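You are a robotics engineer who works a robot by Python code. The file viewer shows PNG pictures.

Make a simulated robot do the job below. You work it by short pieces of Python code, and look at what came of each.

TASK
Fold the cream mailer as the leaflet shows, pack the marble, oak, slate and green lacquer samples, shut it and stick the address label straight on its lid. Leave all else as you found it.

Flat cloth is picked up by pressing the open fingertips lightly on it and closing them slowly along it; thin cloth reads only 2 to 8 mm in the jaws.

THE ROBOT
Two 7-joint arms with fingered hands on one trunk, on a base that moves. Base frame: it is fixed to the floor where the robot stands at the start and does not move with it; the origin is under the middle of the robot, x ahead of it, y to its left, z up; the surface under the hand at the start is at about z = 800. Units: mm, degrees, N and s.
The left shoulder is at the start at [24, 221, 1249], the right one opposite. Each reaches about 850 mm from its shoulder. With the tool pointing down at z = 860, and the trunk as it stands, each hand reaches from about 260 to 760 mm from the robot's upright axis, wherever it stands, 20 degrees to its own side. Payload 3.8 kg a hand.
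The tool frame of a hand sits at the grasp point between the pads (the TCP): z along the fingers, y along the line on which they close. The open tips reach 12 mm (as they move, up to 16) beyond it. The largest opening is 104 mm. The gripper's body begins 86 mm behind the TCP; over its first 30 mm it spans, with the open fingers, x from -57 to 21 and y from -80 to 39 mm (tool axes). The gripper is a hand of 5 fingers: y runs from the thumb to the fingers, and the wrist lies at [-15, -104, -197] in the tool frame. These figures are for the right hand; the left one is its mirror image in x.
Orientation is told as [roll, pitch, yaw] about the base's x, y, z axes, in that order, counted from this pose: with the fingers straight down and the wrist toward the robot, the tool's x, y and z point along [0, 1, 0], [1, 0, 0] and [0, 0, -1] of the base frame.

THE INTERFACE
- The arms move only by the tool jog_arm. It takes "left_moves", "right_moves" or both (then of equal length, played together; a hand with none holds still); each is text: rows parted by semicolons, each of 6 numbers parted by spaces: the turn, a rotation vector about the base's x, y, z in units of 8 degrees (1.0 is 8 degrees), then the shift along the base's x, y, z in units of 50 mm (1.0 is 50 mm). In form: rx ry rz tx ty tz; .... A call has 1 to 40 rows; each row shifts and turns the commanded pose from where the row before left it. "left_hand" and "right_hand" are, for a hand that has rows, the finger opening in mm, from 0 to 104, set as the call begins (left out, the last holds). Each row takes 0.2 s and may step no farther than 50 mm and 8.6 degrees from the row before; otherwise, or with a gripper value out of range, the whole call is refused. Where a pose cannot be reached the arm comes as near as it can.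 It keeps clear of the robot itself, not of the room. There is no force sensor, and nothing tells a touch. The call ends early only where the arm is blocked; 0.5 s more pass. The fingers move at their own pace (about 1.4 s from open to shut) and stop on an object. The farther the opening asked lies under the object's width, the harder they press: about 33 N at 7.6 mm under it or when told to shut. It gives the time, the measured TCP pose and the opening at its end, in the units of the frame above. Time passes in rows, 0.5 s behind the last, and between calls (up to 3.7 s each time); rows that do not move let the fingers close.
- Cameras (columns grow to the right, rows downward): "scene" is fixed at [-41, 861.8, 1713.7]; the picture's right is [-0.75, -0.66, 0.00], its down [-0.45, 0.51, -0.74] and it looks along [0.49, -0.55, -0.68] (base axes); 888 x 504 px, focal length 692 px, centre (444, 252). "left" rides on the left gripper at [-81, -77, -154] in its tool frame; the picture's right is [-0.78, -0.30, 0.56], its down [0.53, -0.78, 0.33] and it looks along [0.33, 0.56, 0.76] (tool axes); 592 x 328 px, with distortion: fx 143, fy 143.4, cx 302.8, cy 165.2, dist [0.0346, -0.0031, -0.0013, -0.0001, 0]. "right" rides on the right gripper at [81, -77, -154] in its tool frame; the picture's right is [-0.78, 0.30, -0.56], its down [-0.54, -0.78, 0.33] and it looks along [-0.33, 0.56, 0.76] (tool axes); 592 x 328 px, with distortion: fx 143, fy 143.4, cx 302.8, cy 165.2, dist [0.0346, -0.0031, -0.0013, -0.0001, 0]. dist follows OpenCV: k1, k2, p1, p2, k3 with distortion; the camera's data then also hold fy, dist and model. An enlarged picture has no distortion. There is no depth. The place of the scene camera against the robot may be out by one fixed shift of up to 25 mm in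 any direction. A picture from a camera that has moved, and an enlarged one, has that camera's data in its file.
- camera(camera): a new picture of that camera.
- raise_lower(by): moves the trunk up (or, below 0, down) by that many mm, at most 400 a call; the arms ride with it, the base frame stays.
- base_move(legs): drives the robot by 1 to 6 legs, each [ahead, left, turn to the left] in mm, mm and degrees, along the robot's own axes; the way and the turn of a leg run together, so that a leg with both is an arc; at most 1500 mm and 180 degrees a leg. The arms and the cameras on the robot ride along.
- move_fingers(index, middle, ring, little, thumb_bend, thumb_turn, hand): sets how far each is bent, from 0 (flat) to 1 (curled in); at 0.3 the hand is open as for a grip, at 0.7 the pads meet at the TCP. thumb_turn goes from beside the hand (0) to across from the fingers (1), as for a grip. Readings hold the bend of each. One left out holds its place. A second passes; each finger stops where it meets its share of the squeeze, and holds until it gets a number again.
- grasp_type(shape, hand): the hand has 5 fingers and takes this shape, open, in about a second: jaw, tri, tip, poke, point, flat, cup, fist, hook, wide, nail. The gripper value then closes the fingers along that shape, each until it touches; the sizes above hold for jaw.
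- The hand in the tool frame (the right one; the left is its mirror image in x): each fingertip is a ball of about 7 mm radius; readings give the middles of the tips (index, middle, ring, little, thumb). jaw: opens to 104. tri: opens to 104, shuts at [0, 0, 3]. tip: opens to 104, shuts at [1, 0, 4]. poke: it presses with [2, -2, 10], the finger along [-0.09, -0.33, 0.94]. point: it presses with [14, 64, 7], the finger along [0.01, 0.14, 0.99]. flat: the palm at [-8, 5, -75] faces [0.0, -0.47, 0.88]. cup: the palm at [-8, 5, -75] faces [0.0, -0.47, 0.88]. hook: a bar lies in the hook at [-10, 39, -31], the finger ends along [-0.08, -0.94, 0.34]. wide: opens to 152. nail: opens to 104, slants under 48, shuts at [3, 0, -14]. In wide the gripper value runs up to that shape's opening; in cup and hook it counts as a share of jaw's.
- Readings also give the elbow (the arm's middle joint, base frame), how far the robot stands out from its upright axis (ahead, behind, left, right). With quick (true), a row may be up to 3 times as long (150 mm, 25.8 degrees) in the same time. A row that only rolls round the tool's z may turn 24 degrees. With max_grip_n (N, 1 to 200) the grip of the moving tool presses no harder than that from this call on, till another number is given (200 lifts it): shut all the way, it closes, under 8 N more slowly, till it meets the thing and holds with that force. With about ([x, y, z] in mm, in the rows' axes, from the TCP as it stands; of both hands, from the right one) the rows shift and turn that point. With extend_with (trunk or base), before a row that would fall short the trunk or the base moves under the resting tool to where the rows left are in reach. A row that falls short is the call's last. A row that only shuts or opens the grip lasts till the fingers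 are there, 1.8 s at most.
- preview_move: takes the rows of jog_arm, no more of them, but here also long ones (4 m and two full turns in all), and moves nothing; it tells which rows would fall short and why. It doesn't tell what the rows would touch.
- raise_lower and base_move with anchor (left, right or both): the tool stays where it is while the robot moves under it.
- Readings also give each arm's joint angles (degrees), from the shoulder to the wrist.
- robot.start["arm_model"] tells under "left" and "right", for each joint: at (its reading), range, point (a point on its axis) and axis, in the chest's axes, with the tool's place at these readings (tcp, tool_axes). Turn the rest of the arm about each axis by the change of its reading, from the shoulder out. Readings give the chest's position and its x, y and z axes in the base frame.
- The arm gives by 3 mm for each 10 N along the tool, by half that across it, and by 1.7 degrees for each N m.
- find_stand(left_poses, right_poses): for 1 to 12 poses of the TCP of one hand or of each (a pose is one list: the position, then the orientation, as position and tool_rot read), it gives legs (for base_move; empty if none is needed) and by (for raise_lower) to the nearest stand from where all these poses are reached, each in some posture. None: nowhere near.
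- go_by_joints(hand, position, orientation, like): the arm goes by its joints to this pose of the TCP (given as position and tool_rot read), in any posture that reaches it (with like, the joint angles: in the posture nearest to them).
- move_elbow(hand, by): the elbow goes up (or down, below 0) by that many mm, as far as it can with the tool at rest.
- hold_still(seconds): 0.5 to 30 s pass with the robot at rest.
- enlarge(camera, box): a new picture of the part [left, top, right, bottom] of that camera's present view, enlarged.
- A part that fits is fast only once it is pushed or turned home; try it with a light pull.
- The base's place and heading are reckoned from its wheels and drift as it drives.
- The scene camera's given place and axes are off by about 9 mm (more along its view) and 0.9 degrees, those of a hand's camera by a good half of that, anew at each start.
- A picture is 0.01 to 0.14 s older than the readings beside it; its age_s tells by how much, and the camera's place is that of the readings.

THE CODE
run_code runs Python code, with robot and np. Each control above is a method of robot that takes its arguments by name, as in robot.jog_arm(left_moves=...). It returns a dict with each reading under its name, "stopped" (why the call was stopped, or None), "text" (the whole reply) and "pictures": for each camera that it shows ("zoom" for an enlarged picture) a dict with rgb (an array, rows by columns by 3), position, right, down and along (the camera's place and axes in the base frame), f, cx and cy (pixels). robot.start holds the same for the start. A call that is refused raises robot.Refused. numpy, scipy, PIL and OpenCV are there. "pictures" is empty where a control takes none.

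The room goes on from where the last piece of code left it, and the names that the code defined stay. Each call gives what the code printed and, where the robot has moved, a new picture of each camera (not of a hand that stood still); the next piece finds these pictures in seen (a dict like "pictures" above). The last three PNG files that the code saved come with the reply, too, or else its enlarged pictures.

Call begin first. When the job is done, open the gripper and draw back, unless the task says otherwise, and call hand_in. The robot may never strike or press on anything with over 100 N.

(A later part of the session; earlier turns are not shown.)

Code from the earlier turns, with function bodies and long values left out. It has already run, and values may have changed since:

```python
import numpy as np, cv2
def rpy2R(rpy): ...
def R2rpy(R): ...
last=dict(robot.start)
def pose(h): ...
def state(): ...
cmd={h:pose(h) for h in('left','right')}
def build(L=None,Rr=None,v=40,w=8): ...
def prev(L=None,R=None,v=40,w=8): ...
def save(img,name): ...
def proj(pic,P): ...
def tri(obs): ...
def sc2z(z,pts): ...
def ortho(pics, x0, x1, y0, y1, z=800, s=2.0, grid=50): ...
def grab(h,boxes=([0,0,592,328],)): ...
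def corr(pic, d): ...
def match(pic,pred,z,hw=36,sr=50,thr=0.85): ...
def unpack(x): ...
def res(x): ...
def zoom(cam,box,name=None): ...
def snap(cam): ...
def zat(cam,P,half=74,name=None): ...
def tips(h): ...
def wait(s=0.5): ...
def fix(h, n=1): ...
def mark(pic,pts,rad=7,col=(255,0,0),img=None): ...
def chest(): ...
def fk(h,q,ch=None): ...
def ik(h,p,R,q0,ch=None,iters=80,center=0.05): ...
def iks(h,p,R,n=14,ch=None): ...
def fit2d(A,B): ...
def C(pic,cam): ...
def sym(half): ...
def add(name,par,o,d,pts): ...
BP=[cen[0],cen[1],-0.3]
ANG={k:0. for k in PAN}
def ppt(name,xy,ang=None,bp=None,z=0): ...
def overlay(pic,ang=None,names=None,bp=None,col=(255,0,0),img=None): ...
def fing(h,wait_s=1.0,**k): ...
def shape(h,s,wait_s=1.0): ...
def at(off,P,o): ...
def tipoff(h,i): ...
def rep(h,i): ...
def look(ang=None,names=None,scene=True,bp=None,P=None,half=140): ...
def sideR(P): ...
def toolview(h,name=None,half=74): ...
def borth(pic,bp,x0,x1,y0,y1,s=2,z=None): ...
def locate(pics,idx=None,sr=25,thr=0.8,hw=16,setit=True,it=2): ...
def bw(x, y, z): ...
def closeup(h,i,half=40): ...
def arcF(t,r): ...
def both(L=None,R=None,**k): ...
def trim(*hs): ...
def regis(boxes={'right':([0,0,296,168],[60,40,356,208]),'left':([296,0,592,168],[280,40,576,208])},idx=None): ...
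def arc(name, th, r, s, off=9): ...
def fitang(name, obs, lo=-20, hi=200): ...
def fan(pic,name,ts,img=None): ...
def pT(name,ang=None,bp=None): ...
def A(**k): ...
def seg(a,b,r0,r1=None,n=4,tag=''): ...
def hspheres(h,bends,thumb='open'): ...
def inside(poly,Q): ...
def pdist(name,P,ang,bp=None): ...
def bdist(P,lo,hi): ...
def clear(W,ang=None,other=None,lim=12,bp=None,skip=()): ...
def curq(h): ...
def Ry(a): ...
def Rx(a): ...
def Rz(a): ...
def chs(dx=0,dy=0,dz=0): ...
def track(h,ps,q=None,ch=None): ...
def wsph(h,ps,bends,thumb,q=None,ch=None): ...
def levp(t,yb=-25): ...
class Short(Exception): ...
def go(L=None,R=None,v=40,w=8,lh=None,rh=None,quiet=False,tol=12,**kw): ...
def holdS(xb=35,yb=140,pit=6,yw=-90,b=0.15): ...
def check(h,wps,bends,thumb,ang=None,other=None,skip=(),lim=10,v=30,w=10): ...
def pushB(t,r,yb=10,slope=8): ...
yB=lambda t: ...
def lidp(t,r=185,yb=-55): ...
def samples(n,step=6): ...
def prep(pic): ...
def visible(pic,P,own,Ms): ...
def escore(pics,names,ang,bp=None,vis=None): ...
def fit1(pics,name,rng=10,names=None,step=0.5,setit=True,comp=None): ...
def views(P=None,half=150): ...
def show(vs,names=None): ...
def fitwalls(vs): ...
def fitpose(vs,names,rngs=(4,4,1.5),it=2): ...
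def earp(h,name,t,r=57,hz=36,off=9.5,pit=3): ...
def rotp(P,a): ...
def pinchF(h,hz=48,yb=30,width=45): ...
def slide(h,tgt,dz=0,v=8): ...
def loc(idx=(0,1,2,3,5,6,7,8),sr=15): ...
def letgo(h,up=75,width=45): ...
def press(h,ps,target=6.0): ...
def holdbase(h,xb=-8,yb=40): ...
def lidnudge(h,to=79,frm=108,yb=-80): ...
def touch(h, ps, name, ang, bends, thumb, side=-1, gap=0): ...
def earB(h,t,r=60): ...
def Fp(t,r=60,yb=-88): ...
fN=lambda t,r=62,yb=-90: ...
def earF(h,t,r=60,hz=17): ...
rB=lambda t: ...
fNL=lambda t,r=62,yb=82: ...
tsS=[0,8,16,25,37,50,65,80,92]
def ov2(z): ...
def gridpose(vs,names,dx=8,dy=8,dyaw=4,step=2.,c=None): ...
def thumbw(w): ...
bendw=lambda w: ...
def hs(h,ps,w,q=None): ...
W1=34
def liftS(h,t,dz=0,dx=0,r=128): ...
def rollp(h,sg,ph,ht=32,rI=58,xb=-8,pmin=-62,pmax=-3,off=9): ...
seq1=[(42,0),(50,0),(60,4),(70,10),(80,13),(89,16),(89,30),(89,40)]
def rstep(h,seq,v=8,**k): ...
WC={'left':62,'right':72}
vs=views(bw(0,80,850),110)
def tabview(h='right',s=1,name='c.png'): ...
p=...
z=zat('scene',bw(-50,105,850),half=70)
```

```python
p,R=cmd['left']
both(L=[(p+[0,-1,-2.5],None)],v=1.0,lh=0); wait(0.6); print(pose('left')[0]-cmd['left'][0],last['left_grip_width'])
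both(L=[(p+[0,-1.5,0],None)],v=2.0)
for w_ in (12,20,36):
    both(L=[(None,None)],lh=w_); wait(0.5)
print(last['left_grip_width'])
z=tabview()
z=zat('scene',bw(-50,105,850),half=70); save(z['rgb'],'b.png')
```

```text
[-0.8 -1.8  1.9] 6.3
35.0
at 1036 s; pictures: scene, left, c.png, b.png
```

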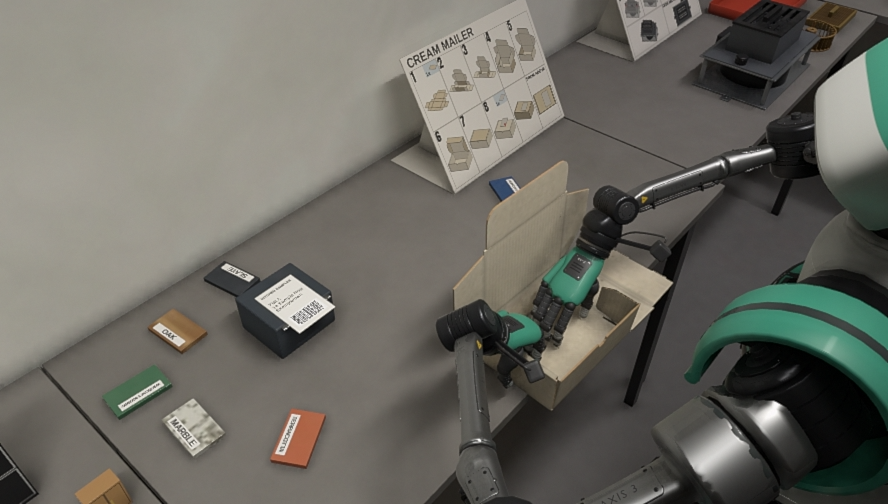

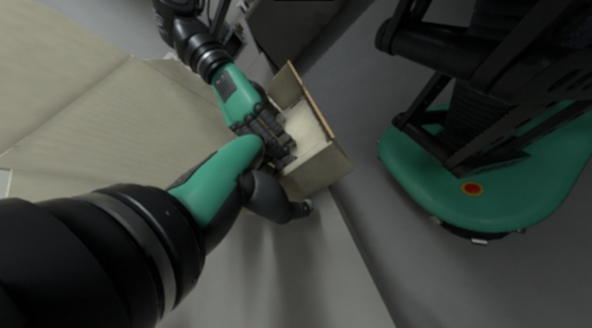

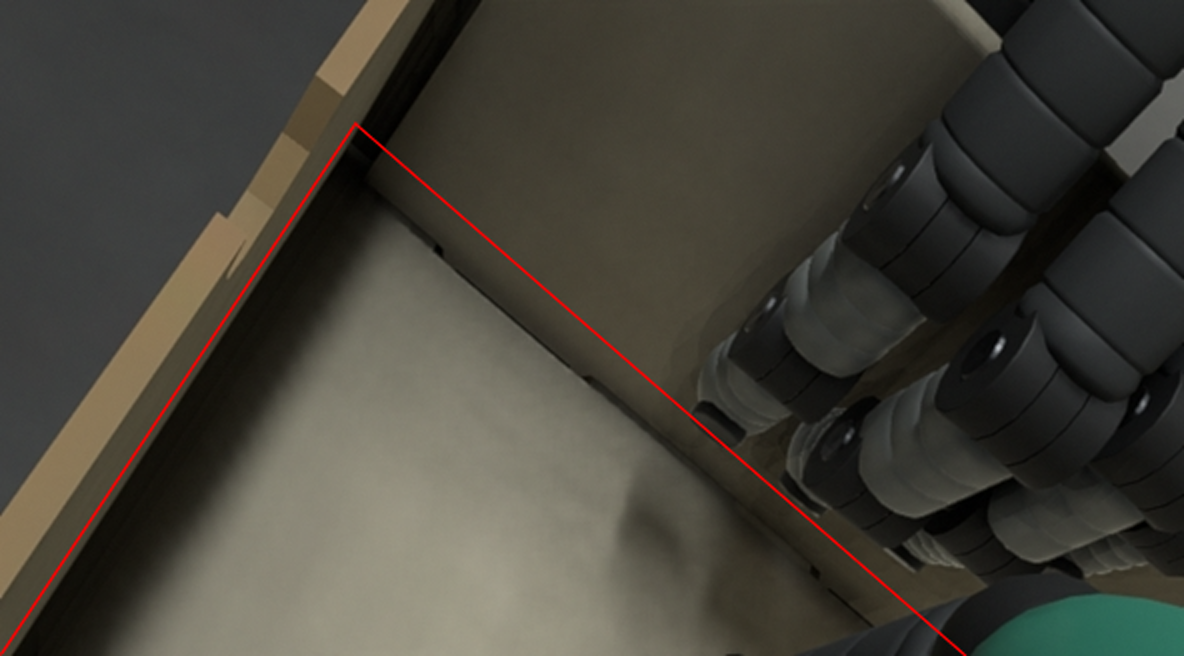

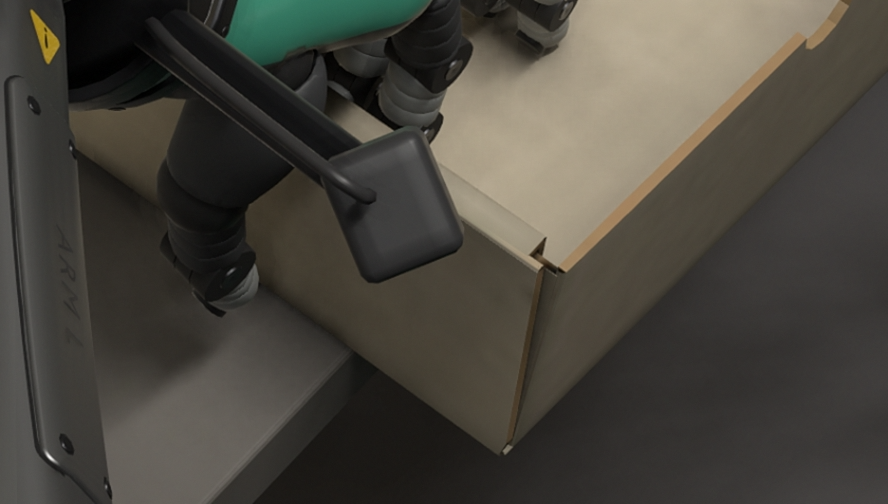

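```python
ANG.update(SL=90,PL=90,IL=90,EFL=90,EBL=90)
p,R=cmd['left']; both(L=[(p+[0,0,75],None),(p+[-10,60,115],[0,-10,-80])],v=20)
p,R=cmd['right']; both(R=[(p+[0,0,15],None)],v=6); both(R=[(p+[-5,0,115],None),(p+[-30,-130,140],[0,-15,70])],v=25)
vs=views(bw(0,0,850),170); vs2=vs+[zat('scene',bw(10,0,860),half=260)]
gridpose(vs2,['SR','IR','SL','base'],dx=4,dy=6,dyaw=1.4)
print(fit1(vs2,'F',6,['F']),fit1(vs2,'B',6,['DL','DR','T','lid']),fit1(vs2,'EFR',6),fit1(vs2,'EBR',6)); show(vs); state()
```

```text
[(np.float64(144.2), [310.1, 170.4, -2.3]), (np.float64(144.1), [308.1, 170.4, -1.6]), (np.float64(139.1), [308.1, 172.4, -1.6])]
pose [310.6 170.4  -2.2]
(84.5, 1.8) (89.0, 2.9) (91.5, 1.2) (94.0, 1.2)
left [298.1, 343.1, 948.0] [0.3, -10.0, -80.3] w 35.3 jaw J [43.8, 79.7, -46.4, 122.2, -65.3, 54.3, 126.9] el [17.2, 666.6, 1144.2]
right [277.8, -0.4, 948.6] [0.4, -14.9, 69.4] w 72.4 jaw J [59.1, 88.6, -68.3, 131.7, -64.5, 36.3, 133.1] el [-12.4, -349.4, 1177.1]
t 1042.1 base [-80.5, 163.4, -0.4] chest [-85.0, 163.0, 1191.9] stopped None
at 1042 s; pictures: scene, right, left, a.png, b.png
```

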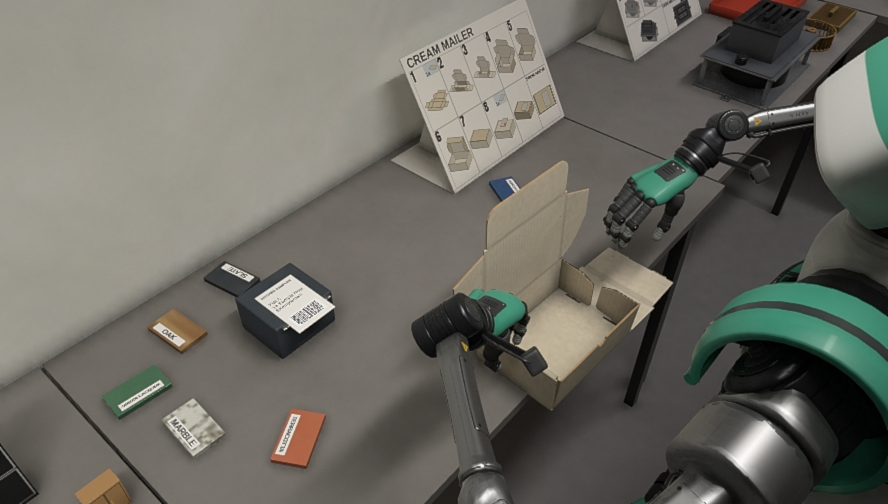

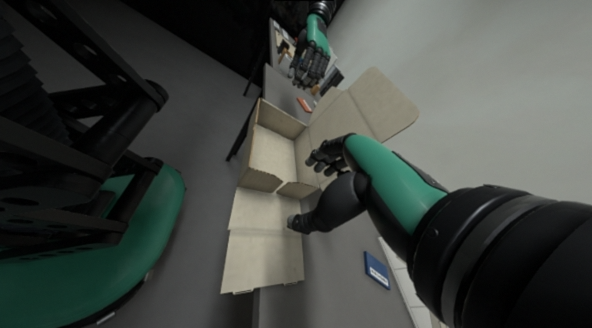

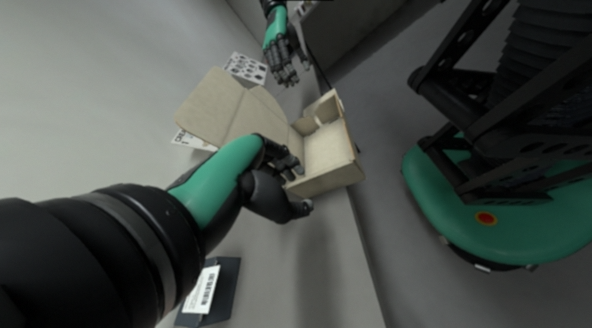

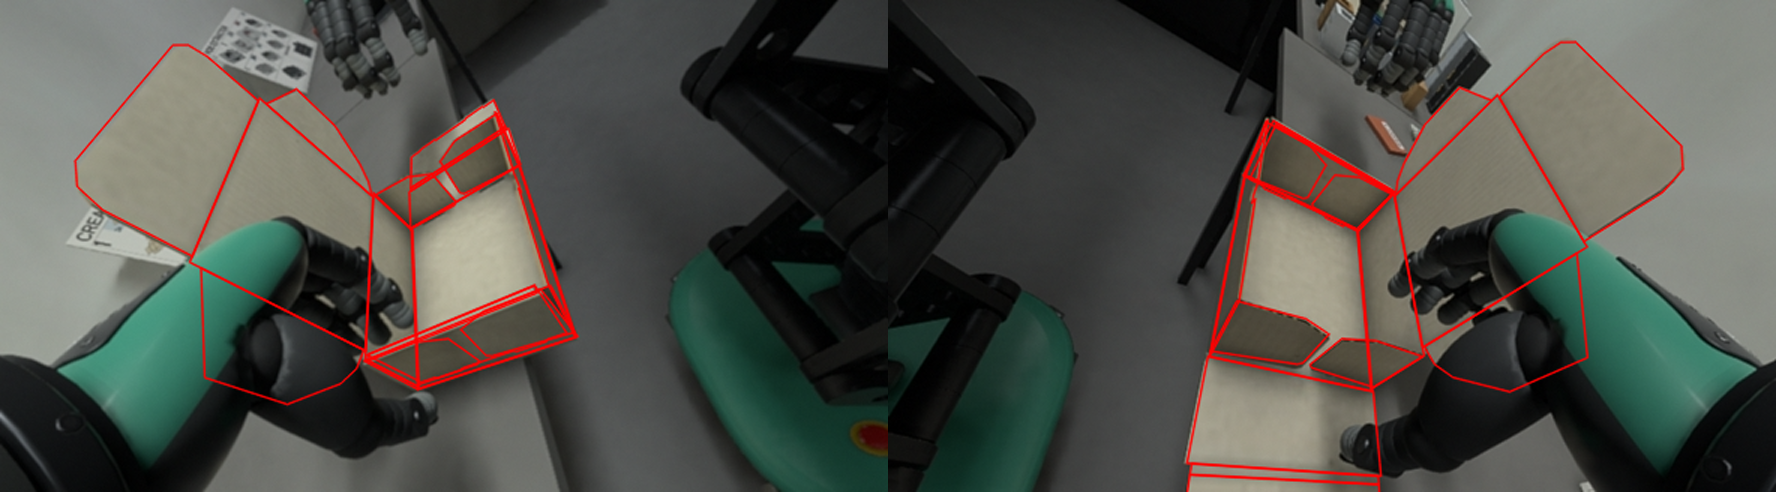

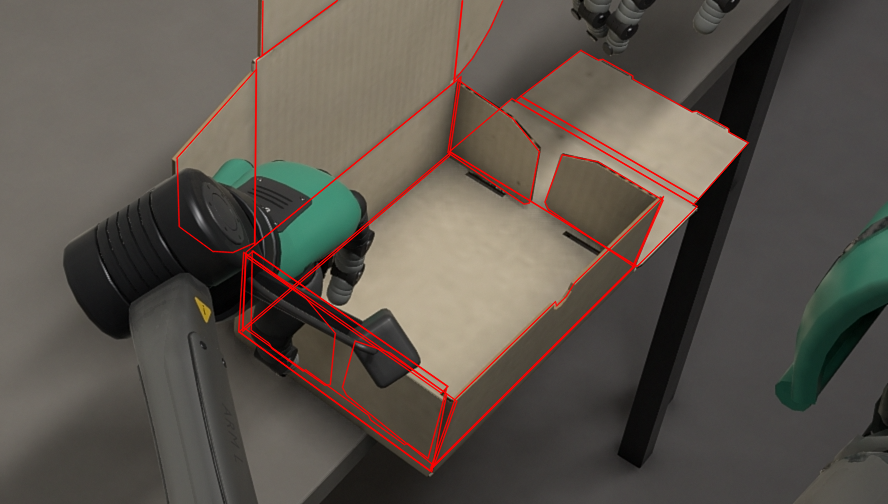

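```python
hp=(bw(0,34,816),rpy2R([0,-0.5,-90+BP[2]]))
print(clear(hs('left',hp,72),lim=14))
wl=[(hp[0]+[-5,10,130],hp[1]),(hp[0]+[0,0,100],hp[1])]
WRn=hs('right',pose('right'),72,curq('right'))
check('left',wl+[(hp[0]+[0,0,12],hp[1])],bendw(72),thumbw(72),other=WRn)
both(L=wl,v=25,lh=72); WC['left']=72
press('left',hp,6.5)
WL=hs('left',pose('left'),72,curq('left'))
TO=np.array([0,-24.8,3.])
for t in tsS:
    ps=liftS('right',t); print(t,ps[0],ps[0]+ps[1]@TO,clear(hs('right',ps,W1),A(SR=t),WL,lim=9))
wr=[([235,-140,900],[0,-70,35]),liftS('right',0,dz=20,dx=-85),liftS('right',0,dz=-9,dx=-65)]
check('right',wr,bendw(W1),thumbw(W1),other=WL)
for q,e,m in track('right',build(None,wr+[liftS('right',t) for t in tsS],30,10)['right'])[::3]: print(q,round(e),round(m))
prev(R=wr+[liftS('right',t) for t in tsS])
```

```text
base:thbT 0, table:thbT 2
left press dz -8.100000000000023 [ 1.4 -1.   6.7] [0.5, -0.5, -92.4] [811.6 811.  814.3 828.6 810.7] [0.42, 0.43, 0.42, 0.43, 0.41, 0.99]
0 [257.2 -68.9 817.7] [259.2 -68.3 792.8] IR:thbT -0
8 [257.4 -68.9 835.6] [259.4 -68.3 810.7] IR:thbT -0
16 [258.9 -66.4 853.4] [260.3 -65.8 828.4] IR:thbT -0
25 [260.9 -60.5 872.7] [261.5 -60.2 847.7] IR:thbT -0
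37 [262.3 -47.8 896.6] [262.  -48.  871.6] IR:thbT -1
50 [264.  -28.5 919. ] [262.7 -29.5 894.1] IR:thbT -1
65 [265.9  -0.5 938.8] [263.8  -2.6 914. ] IR:thbT -1
80 [267.4  31.1 951. ] [265.   28.5 926.3] IR:thbT -2
92 [268.4  57.6 954.8] [266.  55. 930.] IR:thbT -2
[ 52.7  96.8 -70.  133.  -42.6  25.  107. ] 0 11
[ 53.6 104.9 -97.1 127.2  36.6  40.2  16.1] 0 17
[ 23.3  92.5 -88.5 110.5  57.6  81.2  -4.1] 0 33
[ -6.1  69.6 -68.1 102.3  54.9  95.4 -24.2] 0 20
[-20.   48.7 -44.4  88.1  41.1  91.8 -16.8] 0 23
[-17.7  43.2 -34.2  87.2  37.   81.4 -10.2] 0 34
[-23.   55.8 -30.8 102.8  41.   73.5  -9.7] 0 41
[-14.6  75.1 -38.2 117.3  47.   64.   -6.1] 0 27
[ -5.1  76.2 -43.9 123.2  46.8  54.7  -4.7] 0 21
every row is in reach
right fingertips at the last pose, as now bent (base frame): [[275.0, 73.0, 994.0], [287.0, 61.0, 994.0], [297.0, 48.0, 996.0], [300.0, 29.0, 1000.0], [263.0, 52.0, 910.0]]
at 1049 s; pictures: scene, left
```

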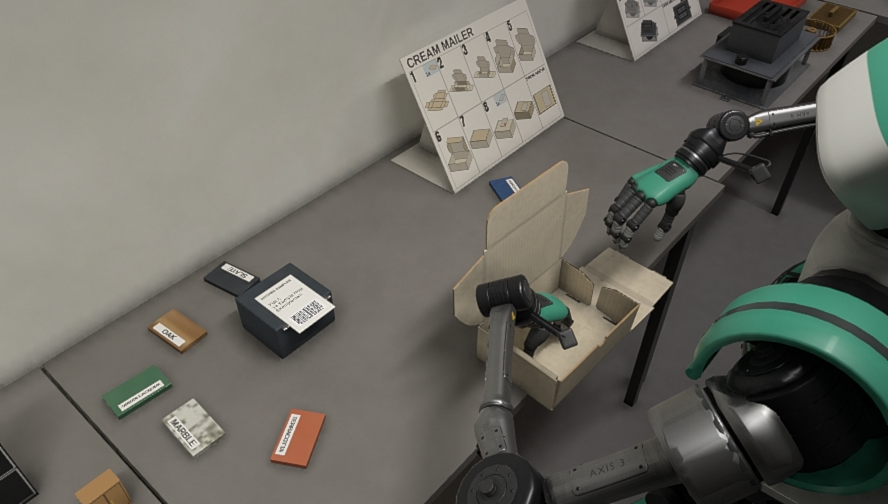

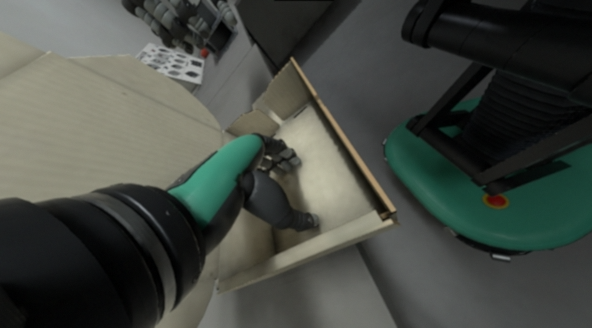

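```python
wr=[([225,-130,900],[0,-70,35]),liftS('right',0,dz=25,dx=-58),liftS('right',0,dz=-9,dx=-52)]
check('right',wr,bendw(W1),thumbw(W1),other=WL)
both(R=wr,v=25,rh=W1,max_grip_n=45); WC['right']=W1; wait(0.5); trim('right'); rep('right',4); print(last['right_fingertips'])
both(R=[liftS('right',0,dz=-9)],v=12); rep('right',4)
both(R=[liftS('right',t) for t in (1,8,16,27)],v=8); rep('right',4)
ANG.update(SR=21.5,PR=5,IR=5)
vs=views(bw(0,-130,840),150); show(vs)
```

```text
right tip [207.9 -70.  783. ] tcp err [ 0.8 -1.3 -0.6] rot [1.1, -87.7, 16.6] off [-0.4, -25.0, 2.9] [0.57, 0.57, 0.57, 0.57, 0.56, 1.0]
[[5.8, 23.9, 3.4], [-10.5, 23.8, 3.5], [-27.5, 23.2, -0.2], [-42.2, 27.1, -11.9], [-0.4, -25.0, 2.9]]
right tip [260.1 -70.8 783.6] tcp err [ 0.9 -2.1  0. ] rot [1.2, -87.9, 16.3] off [-0.4, -25.0, 2.9] [0.57, 0.57, 0.57, 0.57, 0.56, 1.0]
right tip [262.2 -62.6 850.7] tcp err [ 0.6 -3.6 -1. ] rot [-1.8, -84.1, 28.2] off [-0.4, -25.0, 2.9] [0.57, 0.57, 0.57, 0.57, 0.58, 1.0]
at 1059 s; pictures: scene, right, a.png, b.png
```

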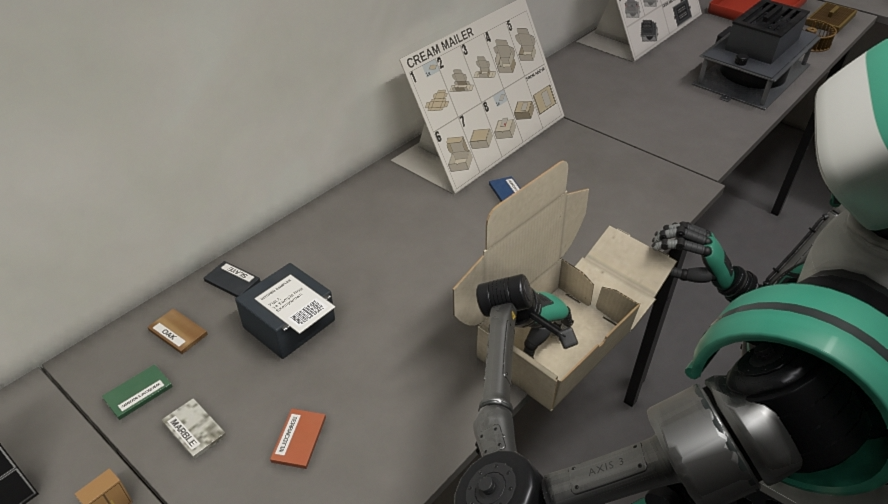

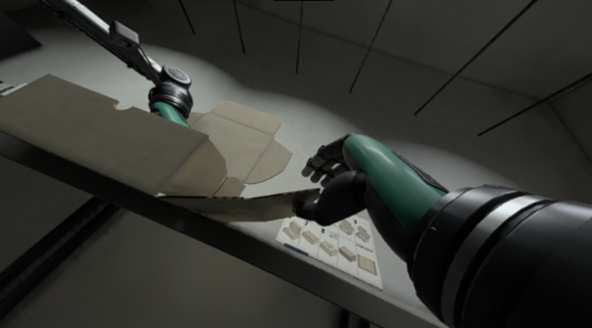

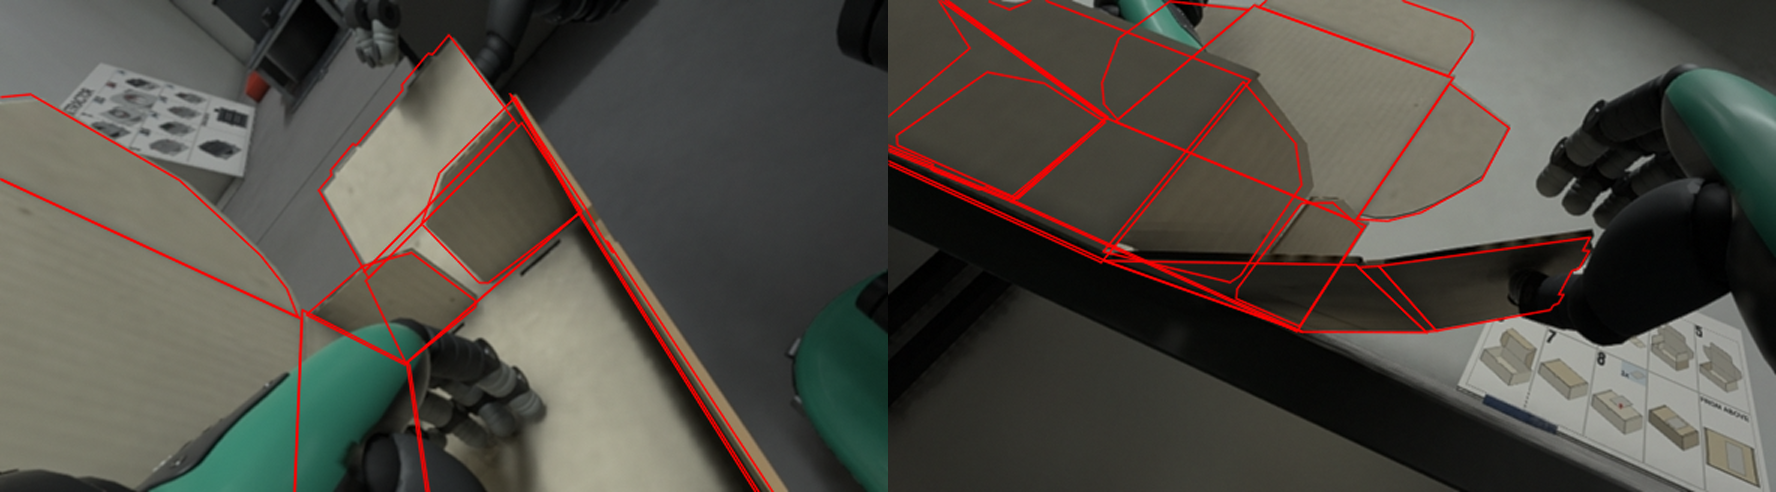

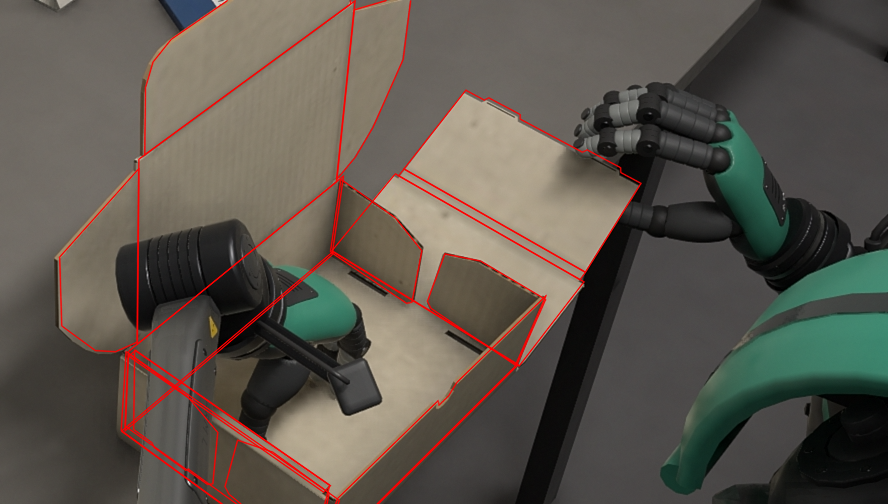

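```python
both(R=[liftS('right',t) for t in (37,50,62,74,85,96)],v=10,w=4); rep('right',4)
both(R=[liftS('right',t) for t in (85,74,62,52,44)],v=12,w=5)
p,R=cmd['right']
both(R=[(p+[-20,-40,0],None)],v=20)
ANG.update(SR=50,PR=1.5,IR=1.5)
vs=views(bw(0,-110,870),150)
print(fit1(vs,'SR',10,['SR','PR','IR']),fit1(vs,'EFR',6),fit1(vs,'EBR',6),fit1(vs,'B',6,['DR','T'])); show(vs)
for sg,ph in seq1+[(89,50),(89,60),(89,90),(90,120),(90,150)]:
    ps,w_,a=rollp('right',sg,ph); print(sg,ph,ps[0],round(w_),R2rpy(ps[1])[1].round(),clear(hs('right',ps,w_),a if sg>45 else ANG,WL,lim=12))
p0=rollp('right',42,0)[0]
wr=[([245,-135,900],[0,-66,66]),(p0[0]+[0,-30,12],p0[1]),p0]
check('right',wr,bendw(62),thumbw(62),other=WL)
allw=wr+[rollp('right',*x)[0] for x in seq1+[(89,60),(89,90),(89,120),(89,150),(90,175)]]
for q,e,m in track('right',build(None,allw,30,10)['right'])[::3]: print(q,round(e),round(m))
prev(R=allw)
```

```text
right tip [267.3  59.9 931.4] tcp err [ 0.7 -3.6  1.5] rot [-0.8, -74.8, 48.4] off [-0.4, -25.0, 2.9] [0.57, 0.57, 0.57, 0.57, 0.56, 1.0]
(49.5, 2.1) (91.0, 1.1) (92.5, 1.2) (89.5, 4.1)
42 0 [293.1 -72.1 858.3] 62 -62.0 
50 0 [293.6 -58.9 872.7] 62 -62.0 IR:midT -1
60 4 [294.3 -39.6 883.9] 77 -62.0 IR:midT -2
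70 10 [295.3 -15.1 890.7] 91 -62.0 IR:midT -2
80 13 [296.3  11.2 895.6] 94 -62.0 IR:midT -2
89 16 [297.3  36.4 896.5] 94 -62.0 IR:midT -2
89 30 [297.9  51.  892.8] 94 -62.0 IR:midT -1
89 40 [298.3  60.7 888.2] 94 -62.0 SR:thbT 11, IR:midT -1
89 50 [298.6  69.5 882. ] 94 -62.0 SR:thbT 2, IR:midT -1, EFR:thbT 6
89 60 [298.8  74.2 879.3] 89 -56.0 SR:thbT 0, IR:midT -1, EFR:thbT 5, EBR:thbT 11
89 90 [299.1  81.9 865.7] 77 -39.0 SR:thbT -0, IR:midT -1, EFR:thbT 4, EBR:thbT 10, ARM midT-mid 33
90 120 [299.2  82.8 850.1] 59 -20.0 SR:thbT -1, IR:rngT -1, EFR:thbT 3, EBR:thbT 10, ARM midT-mid 28
90 150 [298.9  75.2 835.4] 37 -3.0 SR:thbT 0, PR:thenar 7, IR:rngT -2, EFR:thbT 4, EBR:thbT 10, ARM mid-mid 36
[ 29.5  85.9 -90.9 108.1  51.2  82.5  -2.5] 0 32
[ 23.8  87.6 -71.9  93.5  26.2  81.9  30.2] 0 33
[ 34.2  65.5 -62.1  70.9  -2.7  90.7  54.5] 0 24
[ 32.2  63.2 -60.7  73.5  -4.4  86.6  53.8] 0 28
[ 31.3  65.2 -58.3  87.   -4.4  75.1  56.4] 0 40
[ 31.4  60.3 -58.2  92.8  -7.4  65.2  57.7] 0 50
[ 37.2  61.6 -62.5 100.1 -20.5  51.3  68.2] 0 44
[ 57.4  63.1 -78.  110.8 -57.6  39.5 107.1] 0 33
[ 63.5  59.4 -82.5 112.6 -83.9  46.5 132.2] 0 31
every row is in reach
right fingertips at the last pose, as now bent (base frame): [[295.0, 85.0, 821.0], [312.0, 84.0, 822.0], [328.0, 84.0, 825.0], [343.0, 85.0, 837.0], [299.0, 35.0, 819.0]]
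at 1067 s; pictures: scene, right, a.png, b.png
```

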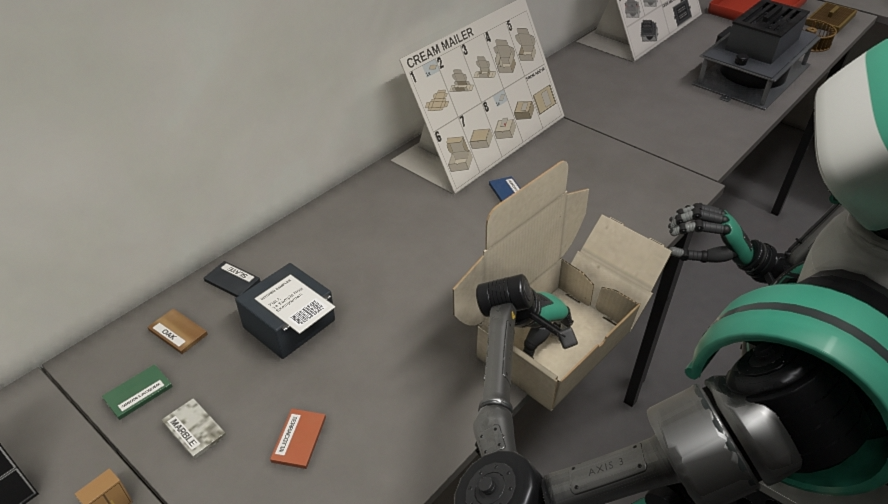

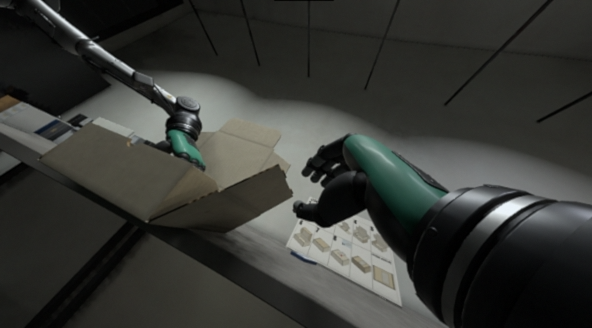

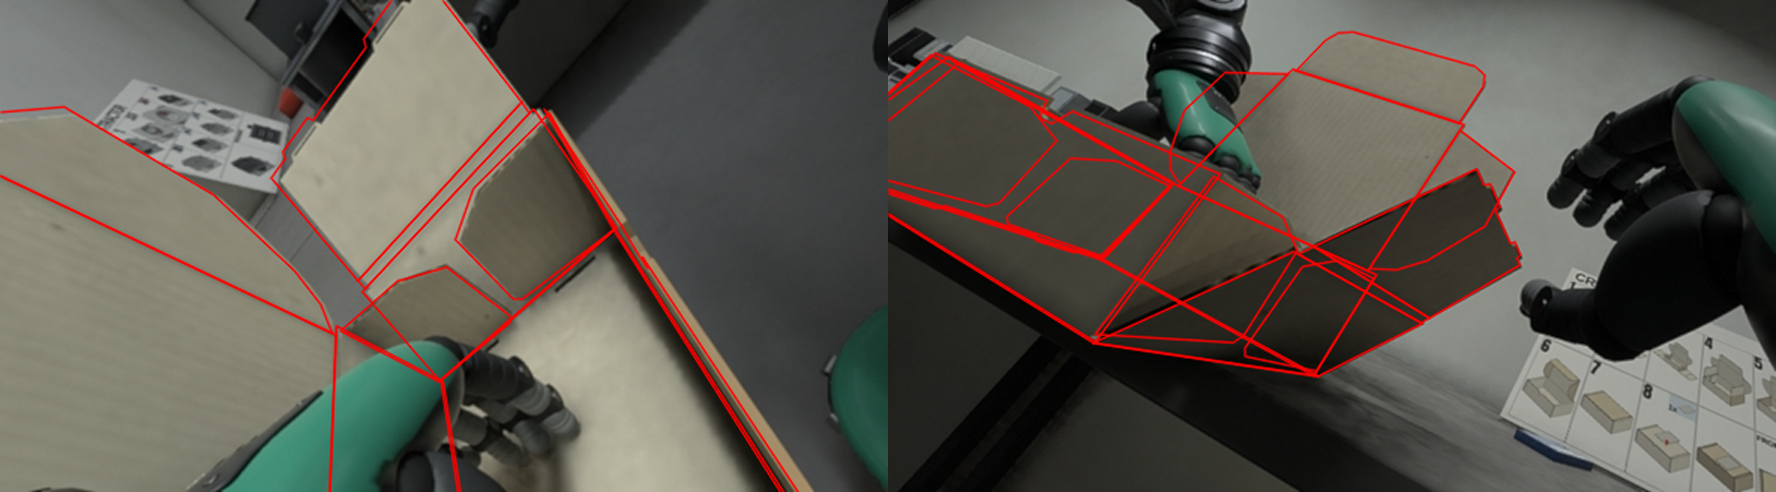

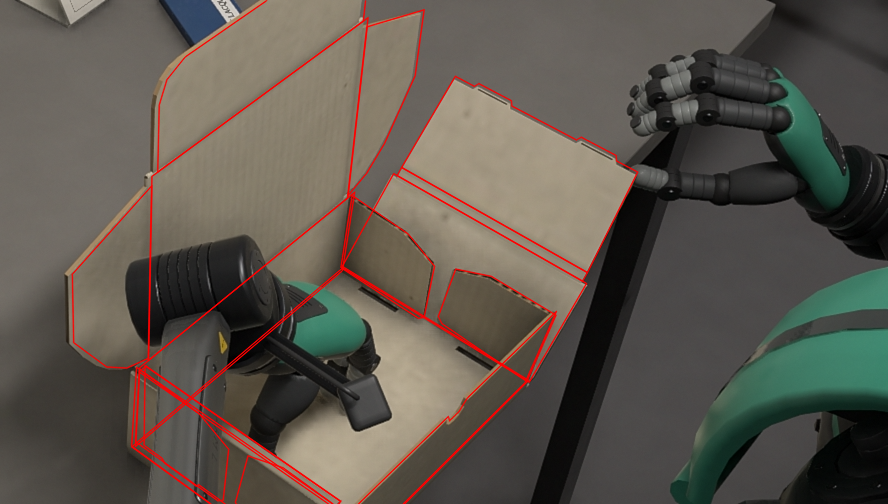

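```python
BP[1]=171.0
p0=rollp('right',42,0)[0]
wr=[([245,-135,900],[0,-66,66]),(p0[0]+[0,-30,12],p0[1]),p0]
both(R=wr,v=25,rh=62); WC['right']=62; trim('right')
rstep('right',seq1[1:])
trim('right')
rstep('right',[(89,48),(89,56),(89,64),(89,72),(89,80),(89,88),(89,96),(89,104)])
vs=views(bw(0,-80,860),120); print(fit1(vs,'PR',12,['IR'])); show(vs)
```

```text
50 0 w 62 60.7 err [-1.1  1.6 -1. ] tips [-11.0, 38.4, 2.8] [0.6, -39.1, 2.7]
60 4 w 76.5 73.6 err [-0.6  2.   0.1] tips [-10.5, 44.8, 3.1] [0.0, -46.0, 2.6]
70 10 w 91.1 89.5 err [-3.4  0.8 -0.4] tips [-10.3, 52.7, 2.9] [0.8, -54.0, 3.5]
80 13 w 91.1 89.5 err [-3.4  0.6 -0.2] tips [-10.3, 52.7, 2.9] [0.8, -54.0, 3.5]
89 16 w 91.1 89.3 err [-1.2  2.  -1.7] tips [-10.7, 52.0, 4.3] [0.8, -54.0, 3.5]
89 30 w 91.1 89.6 err [-1.3  0.6 -0.2] tips [-10.7, 52.0, 4.3] [0.8, -54.0, 3.5]
89 40 w 91.1 90.3 err [-0.2  1.  -0.7] tips [-11.5, 54.2, 4.0] [0.8, -54.0, 3.5]
89 48 w 91.1 89.4 err [-2.  -1.4  2.3] tips [-11.3, 52.5, 5.1] [0.8, -54.0, 3.5]
89 56 w 91.1 89.1 err [-1.7  0.3 -0.1] tips [-11.3, 52.5, 5.1] [0.8, -54.0, 3.5]
89 64 w 87.9 85.5 err [-1.1 -0.8  2.8] tips [-10.9, 51.0, 4.3] [-0.2, -51.8, 3.2]
89 72 w 87.9 85.9 err [-1.6  0.2  1.3] tips [-10.9, 51.0, 4.3] [-0.2, -51.8, 3.2]
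89 80 w 81.7 77.9 err [ 0.9 -2.7  0.3] tips [-10.9, 45.0, 4.1] [0.1, -40.7, 4.0]
89 88 w 78.0 78.7 err [-1.5 -0.4  1.3] tips [-10.9, 46.3, 4.2] [-0.1, -43.7, 2.2]
89 96 w 73.8 71.0 err [-1.6 -1.8  1.2] tips [-11.4, 44.0, 4.4] [-0.4, -41.1, 2.8]
89 104 w 69.3 68.0 err [-1.8  0.8  0.5] tips [-11.2, 43.0, 4.1] [-0.4, -41.1, 2.8]
(53.5, 1.5)
at 1086 s; pictures: scene, right, a.png, b.png
```

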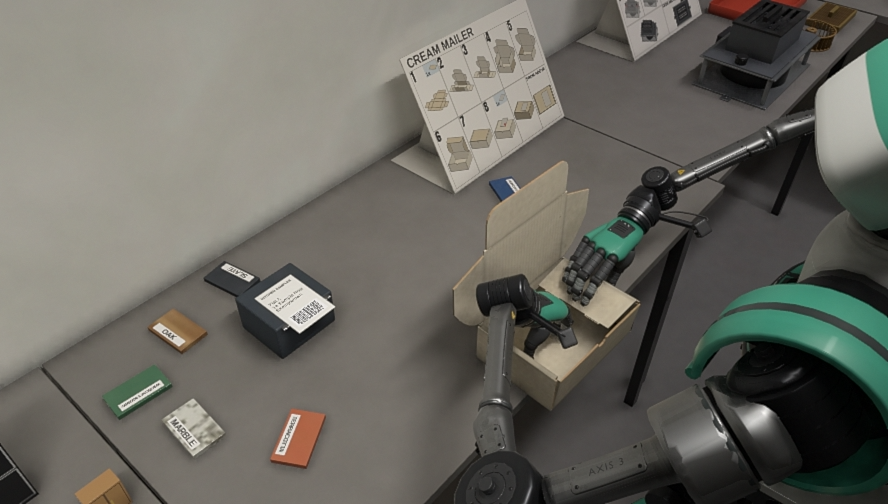

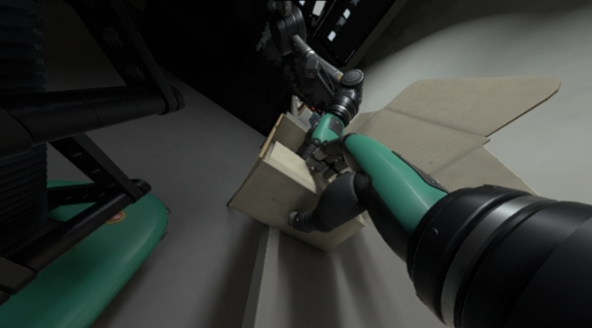

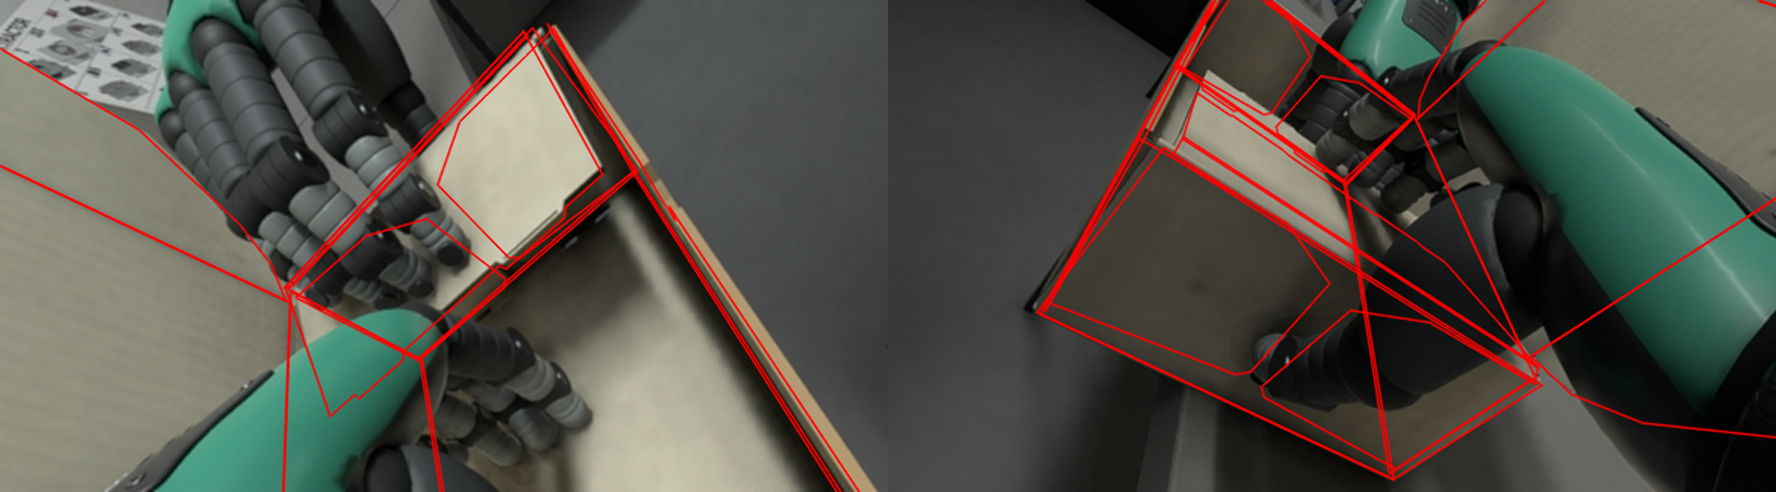

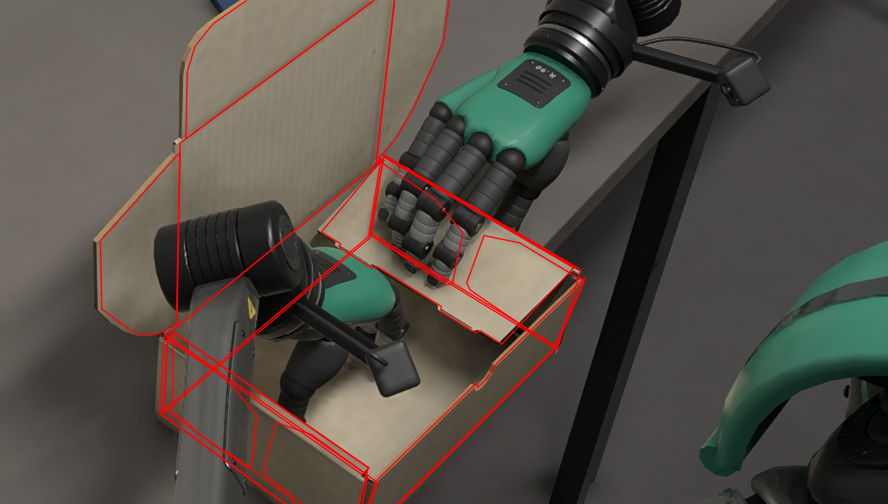

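```python
rstep('right',[(90,111),(90,118),(90,125),(90,132),(90,139),(90,146),(90,152)])
rstep('right',[(90,158)],rI=55)
print(tips('right')[[1,4]]-bw(0,0,0),pose('right')[0]-cmd['right'][0])
z=tabview('left',-1)
```

```text
90 111 w 65.0 62.0 err [-1.9  0.3  1. ] tips [-10.9, 39.7, 4.6] [-0.5, -37.7, 2.7]
90 118 w 60.5 60.8 err [-1.7  1.4  2.5] tips [-10.9, 39.1, 3.6] [-0.5, -37.7, 2.7]
90 125 w 55.7 55.2 err [-2.4  1.6  1.2] tips [-11.0, 36.0, 4.2] [-0.3, -34.9, 2.9]
90 132 w 50.8 49.0 err [-0.8  0.4  1.2] tips [-11.1, 32.8, 2.8] [0.4, -30.8, 2.9]
90 139 w 45.6 43.7 err [-1.7  0.1  2.1] tips [-11.1, 29.5, 2.6] [0.1, -30.5, 3.1]
90 146 w 40.3 34.1 err [-2.  -0.5  1. ] tips [-10.8, 24.0, 3.1] [0.0, -21.8, 2.0]
90 152 w 35.6 35.2 err [-2.2  0.1  1.8] tips [-10.9, 26.1, 3.8] [0.0, -21.8, 2.0]
90 158 w 29.4 28.4 err [-2.  -1.8  1.5] tips [-10.4, 19.3, 2.6] [0.0, -15.7, 2.7]
[[  -2.8  -81.9  833.2]
 [ -14.5 -116.4  831.4]] [-2.  -1.8  1.5]
at 1094 s; pictures: scene, right, c.png
```

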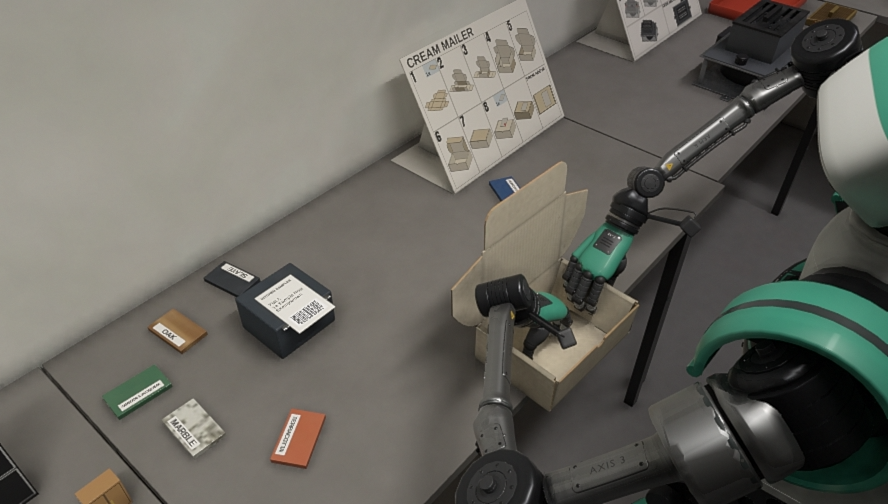

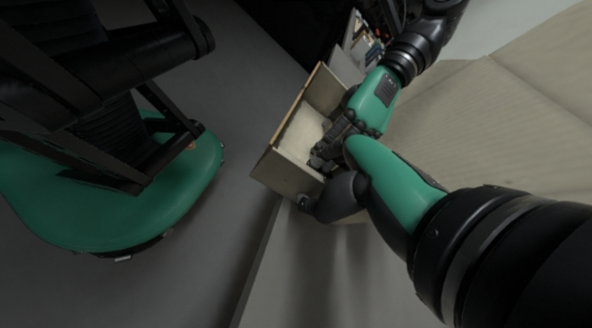

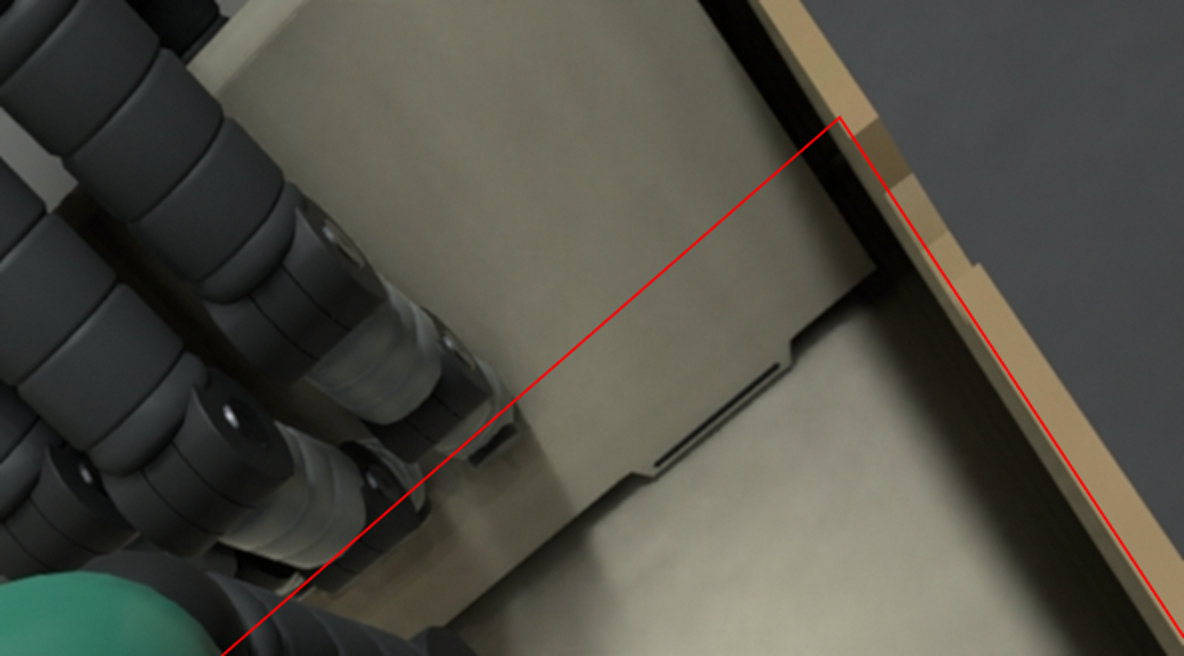

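```python
for w_,dy,dz in ((22,-3.0,0.5),(15,-2.5,1.0),(9,-2.5,0.5),(3,-1.5,0)):
    p,R=cmd['right']
    both(R=[(p+[0,dy,dz],None)],v=1.0,rh=w_); wait(0.5)
    print(w_,pose('right')[0]-cmd['right'][0],last['right_grip_width'],tips('right')[[1,4]]-bw(0,0,0))
z=tabview('left',-1)
```

```text
22 [-1.5  0.6  0.9] 22.9 [[  -1.8  -83.7  833.8]
 [ -13.4 -117.9  832.5]]
15 [-0.8  0.7  0.6] 18.8 [[  -1.3  -85.9  832.2]
 [ -13.2 -118.2  833.4]]
9 [-0.9  0.5  1.3] 10.3 [[  -1.1  -94.8  834.2]
 [ -12.5 -115.5  833.8]]
3 [-0.4  1.4 -0. ] 7.7 [[  -0.7  -95.4  832.9]
 [ -12.5 -115.1  832.7]]
at 1101 s; pictures: scene, right, c.png
```

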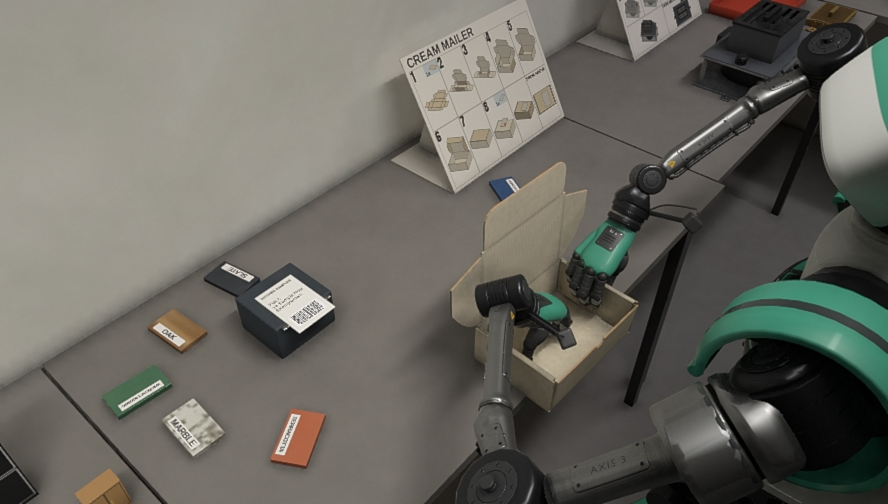

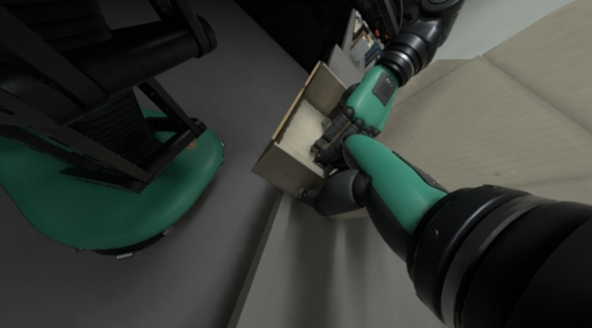

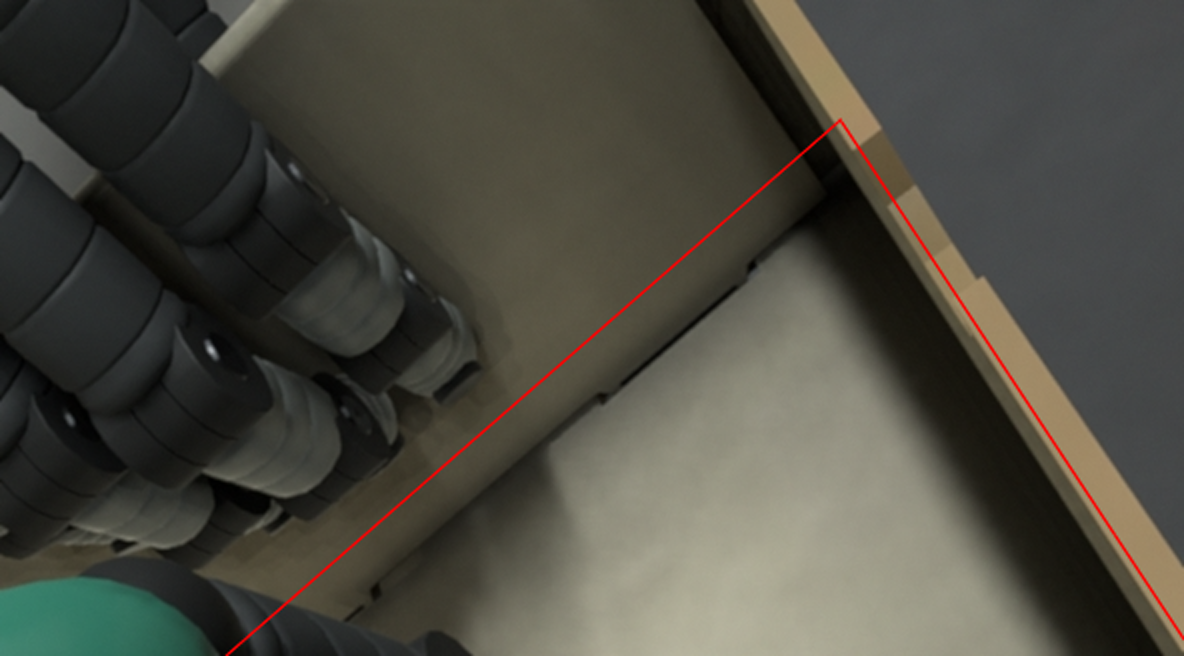

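```python
p,R=cmd['right']
both(R=[(p+[0,1,-2.5],None)],v=1.0,rh=0); wait(0.6); print(pose('right')[0]-cmd['right'][0],last['right_grip_width'])
both(R=[(p+[0,1.4,0],None)],v=2.0)
ANG.update(SR=90,PR=90,IR=90,EFR=90,EBR=90)
pl,Rl=cmd['left']; both(L=[(pl+[0,0,15],None)],v=6); both(L=[(pl+[-5,0,120],None),(pl+[-20,150,150],[0,-15,-70])],v=25)
vs=views(bw(0,0,850),170); vs2=vs+[zat('scene',bw(10,0,860),half=200)]
gridpose(vs2,['SL','SR','base','lid','DL','DR'],dx=4,dy=6,dyaw=2.1); show(vs); state()
```

```text
[-0.5  0.1  2.4] 6.7
[(np.float64(89.8), [314.6, 177.0, -4.4]), (np.float64(85.4), [314.6, 175.0, -4.4]), (np.float64(84.2), [312.6, 177.0, -4.4])]
pose [317.6 177.4  -5.2]
left [292.1, 353.6, 956.0] [0.0, -15.1, -69.8] w 73.3 jaw J [36.3, 90.2, -44.9, 127.0, -56.9, 39.1, 124.7] el [-15.6, 676.4, 1187.4]
right [297.2, 65.3, 834.7] [0.2, -2.6, 87.7] w 6.4 jaw J [104.4, 52.2, -129.8, 112.9, -58.3, 26.9, 122.2] el [146.1, -275.4, 1208.8]
t 1108.0 base [-80.5, 163.4, -0.4] chest [-86.7, 164.2, 1197.5] stopped None
at 1108 s; pictures: scene, left, a.png, b.png
```

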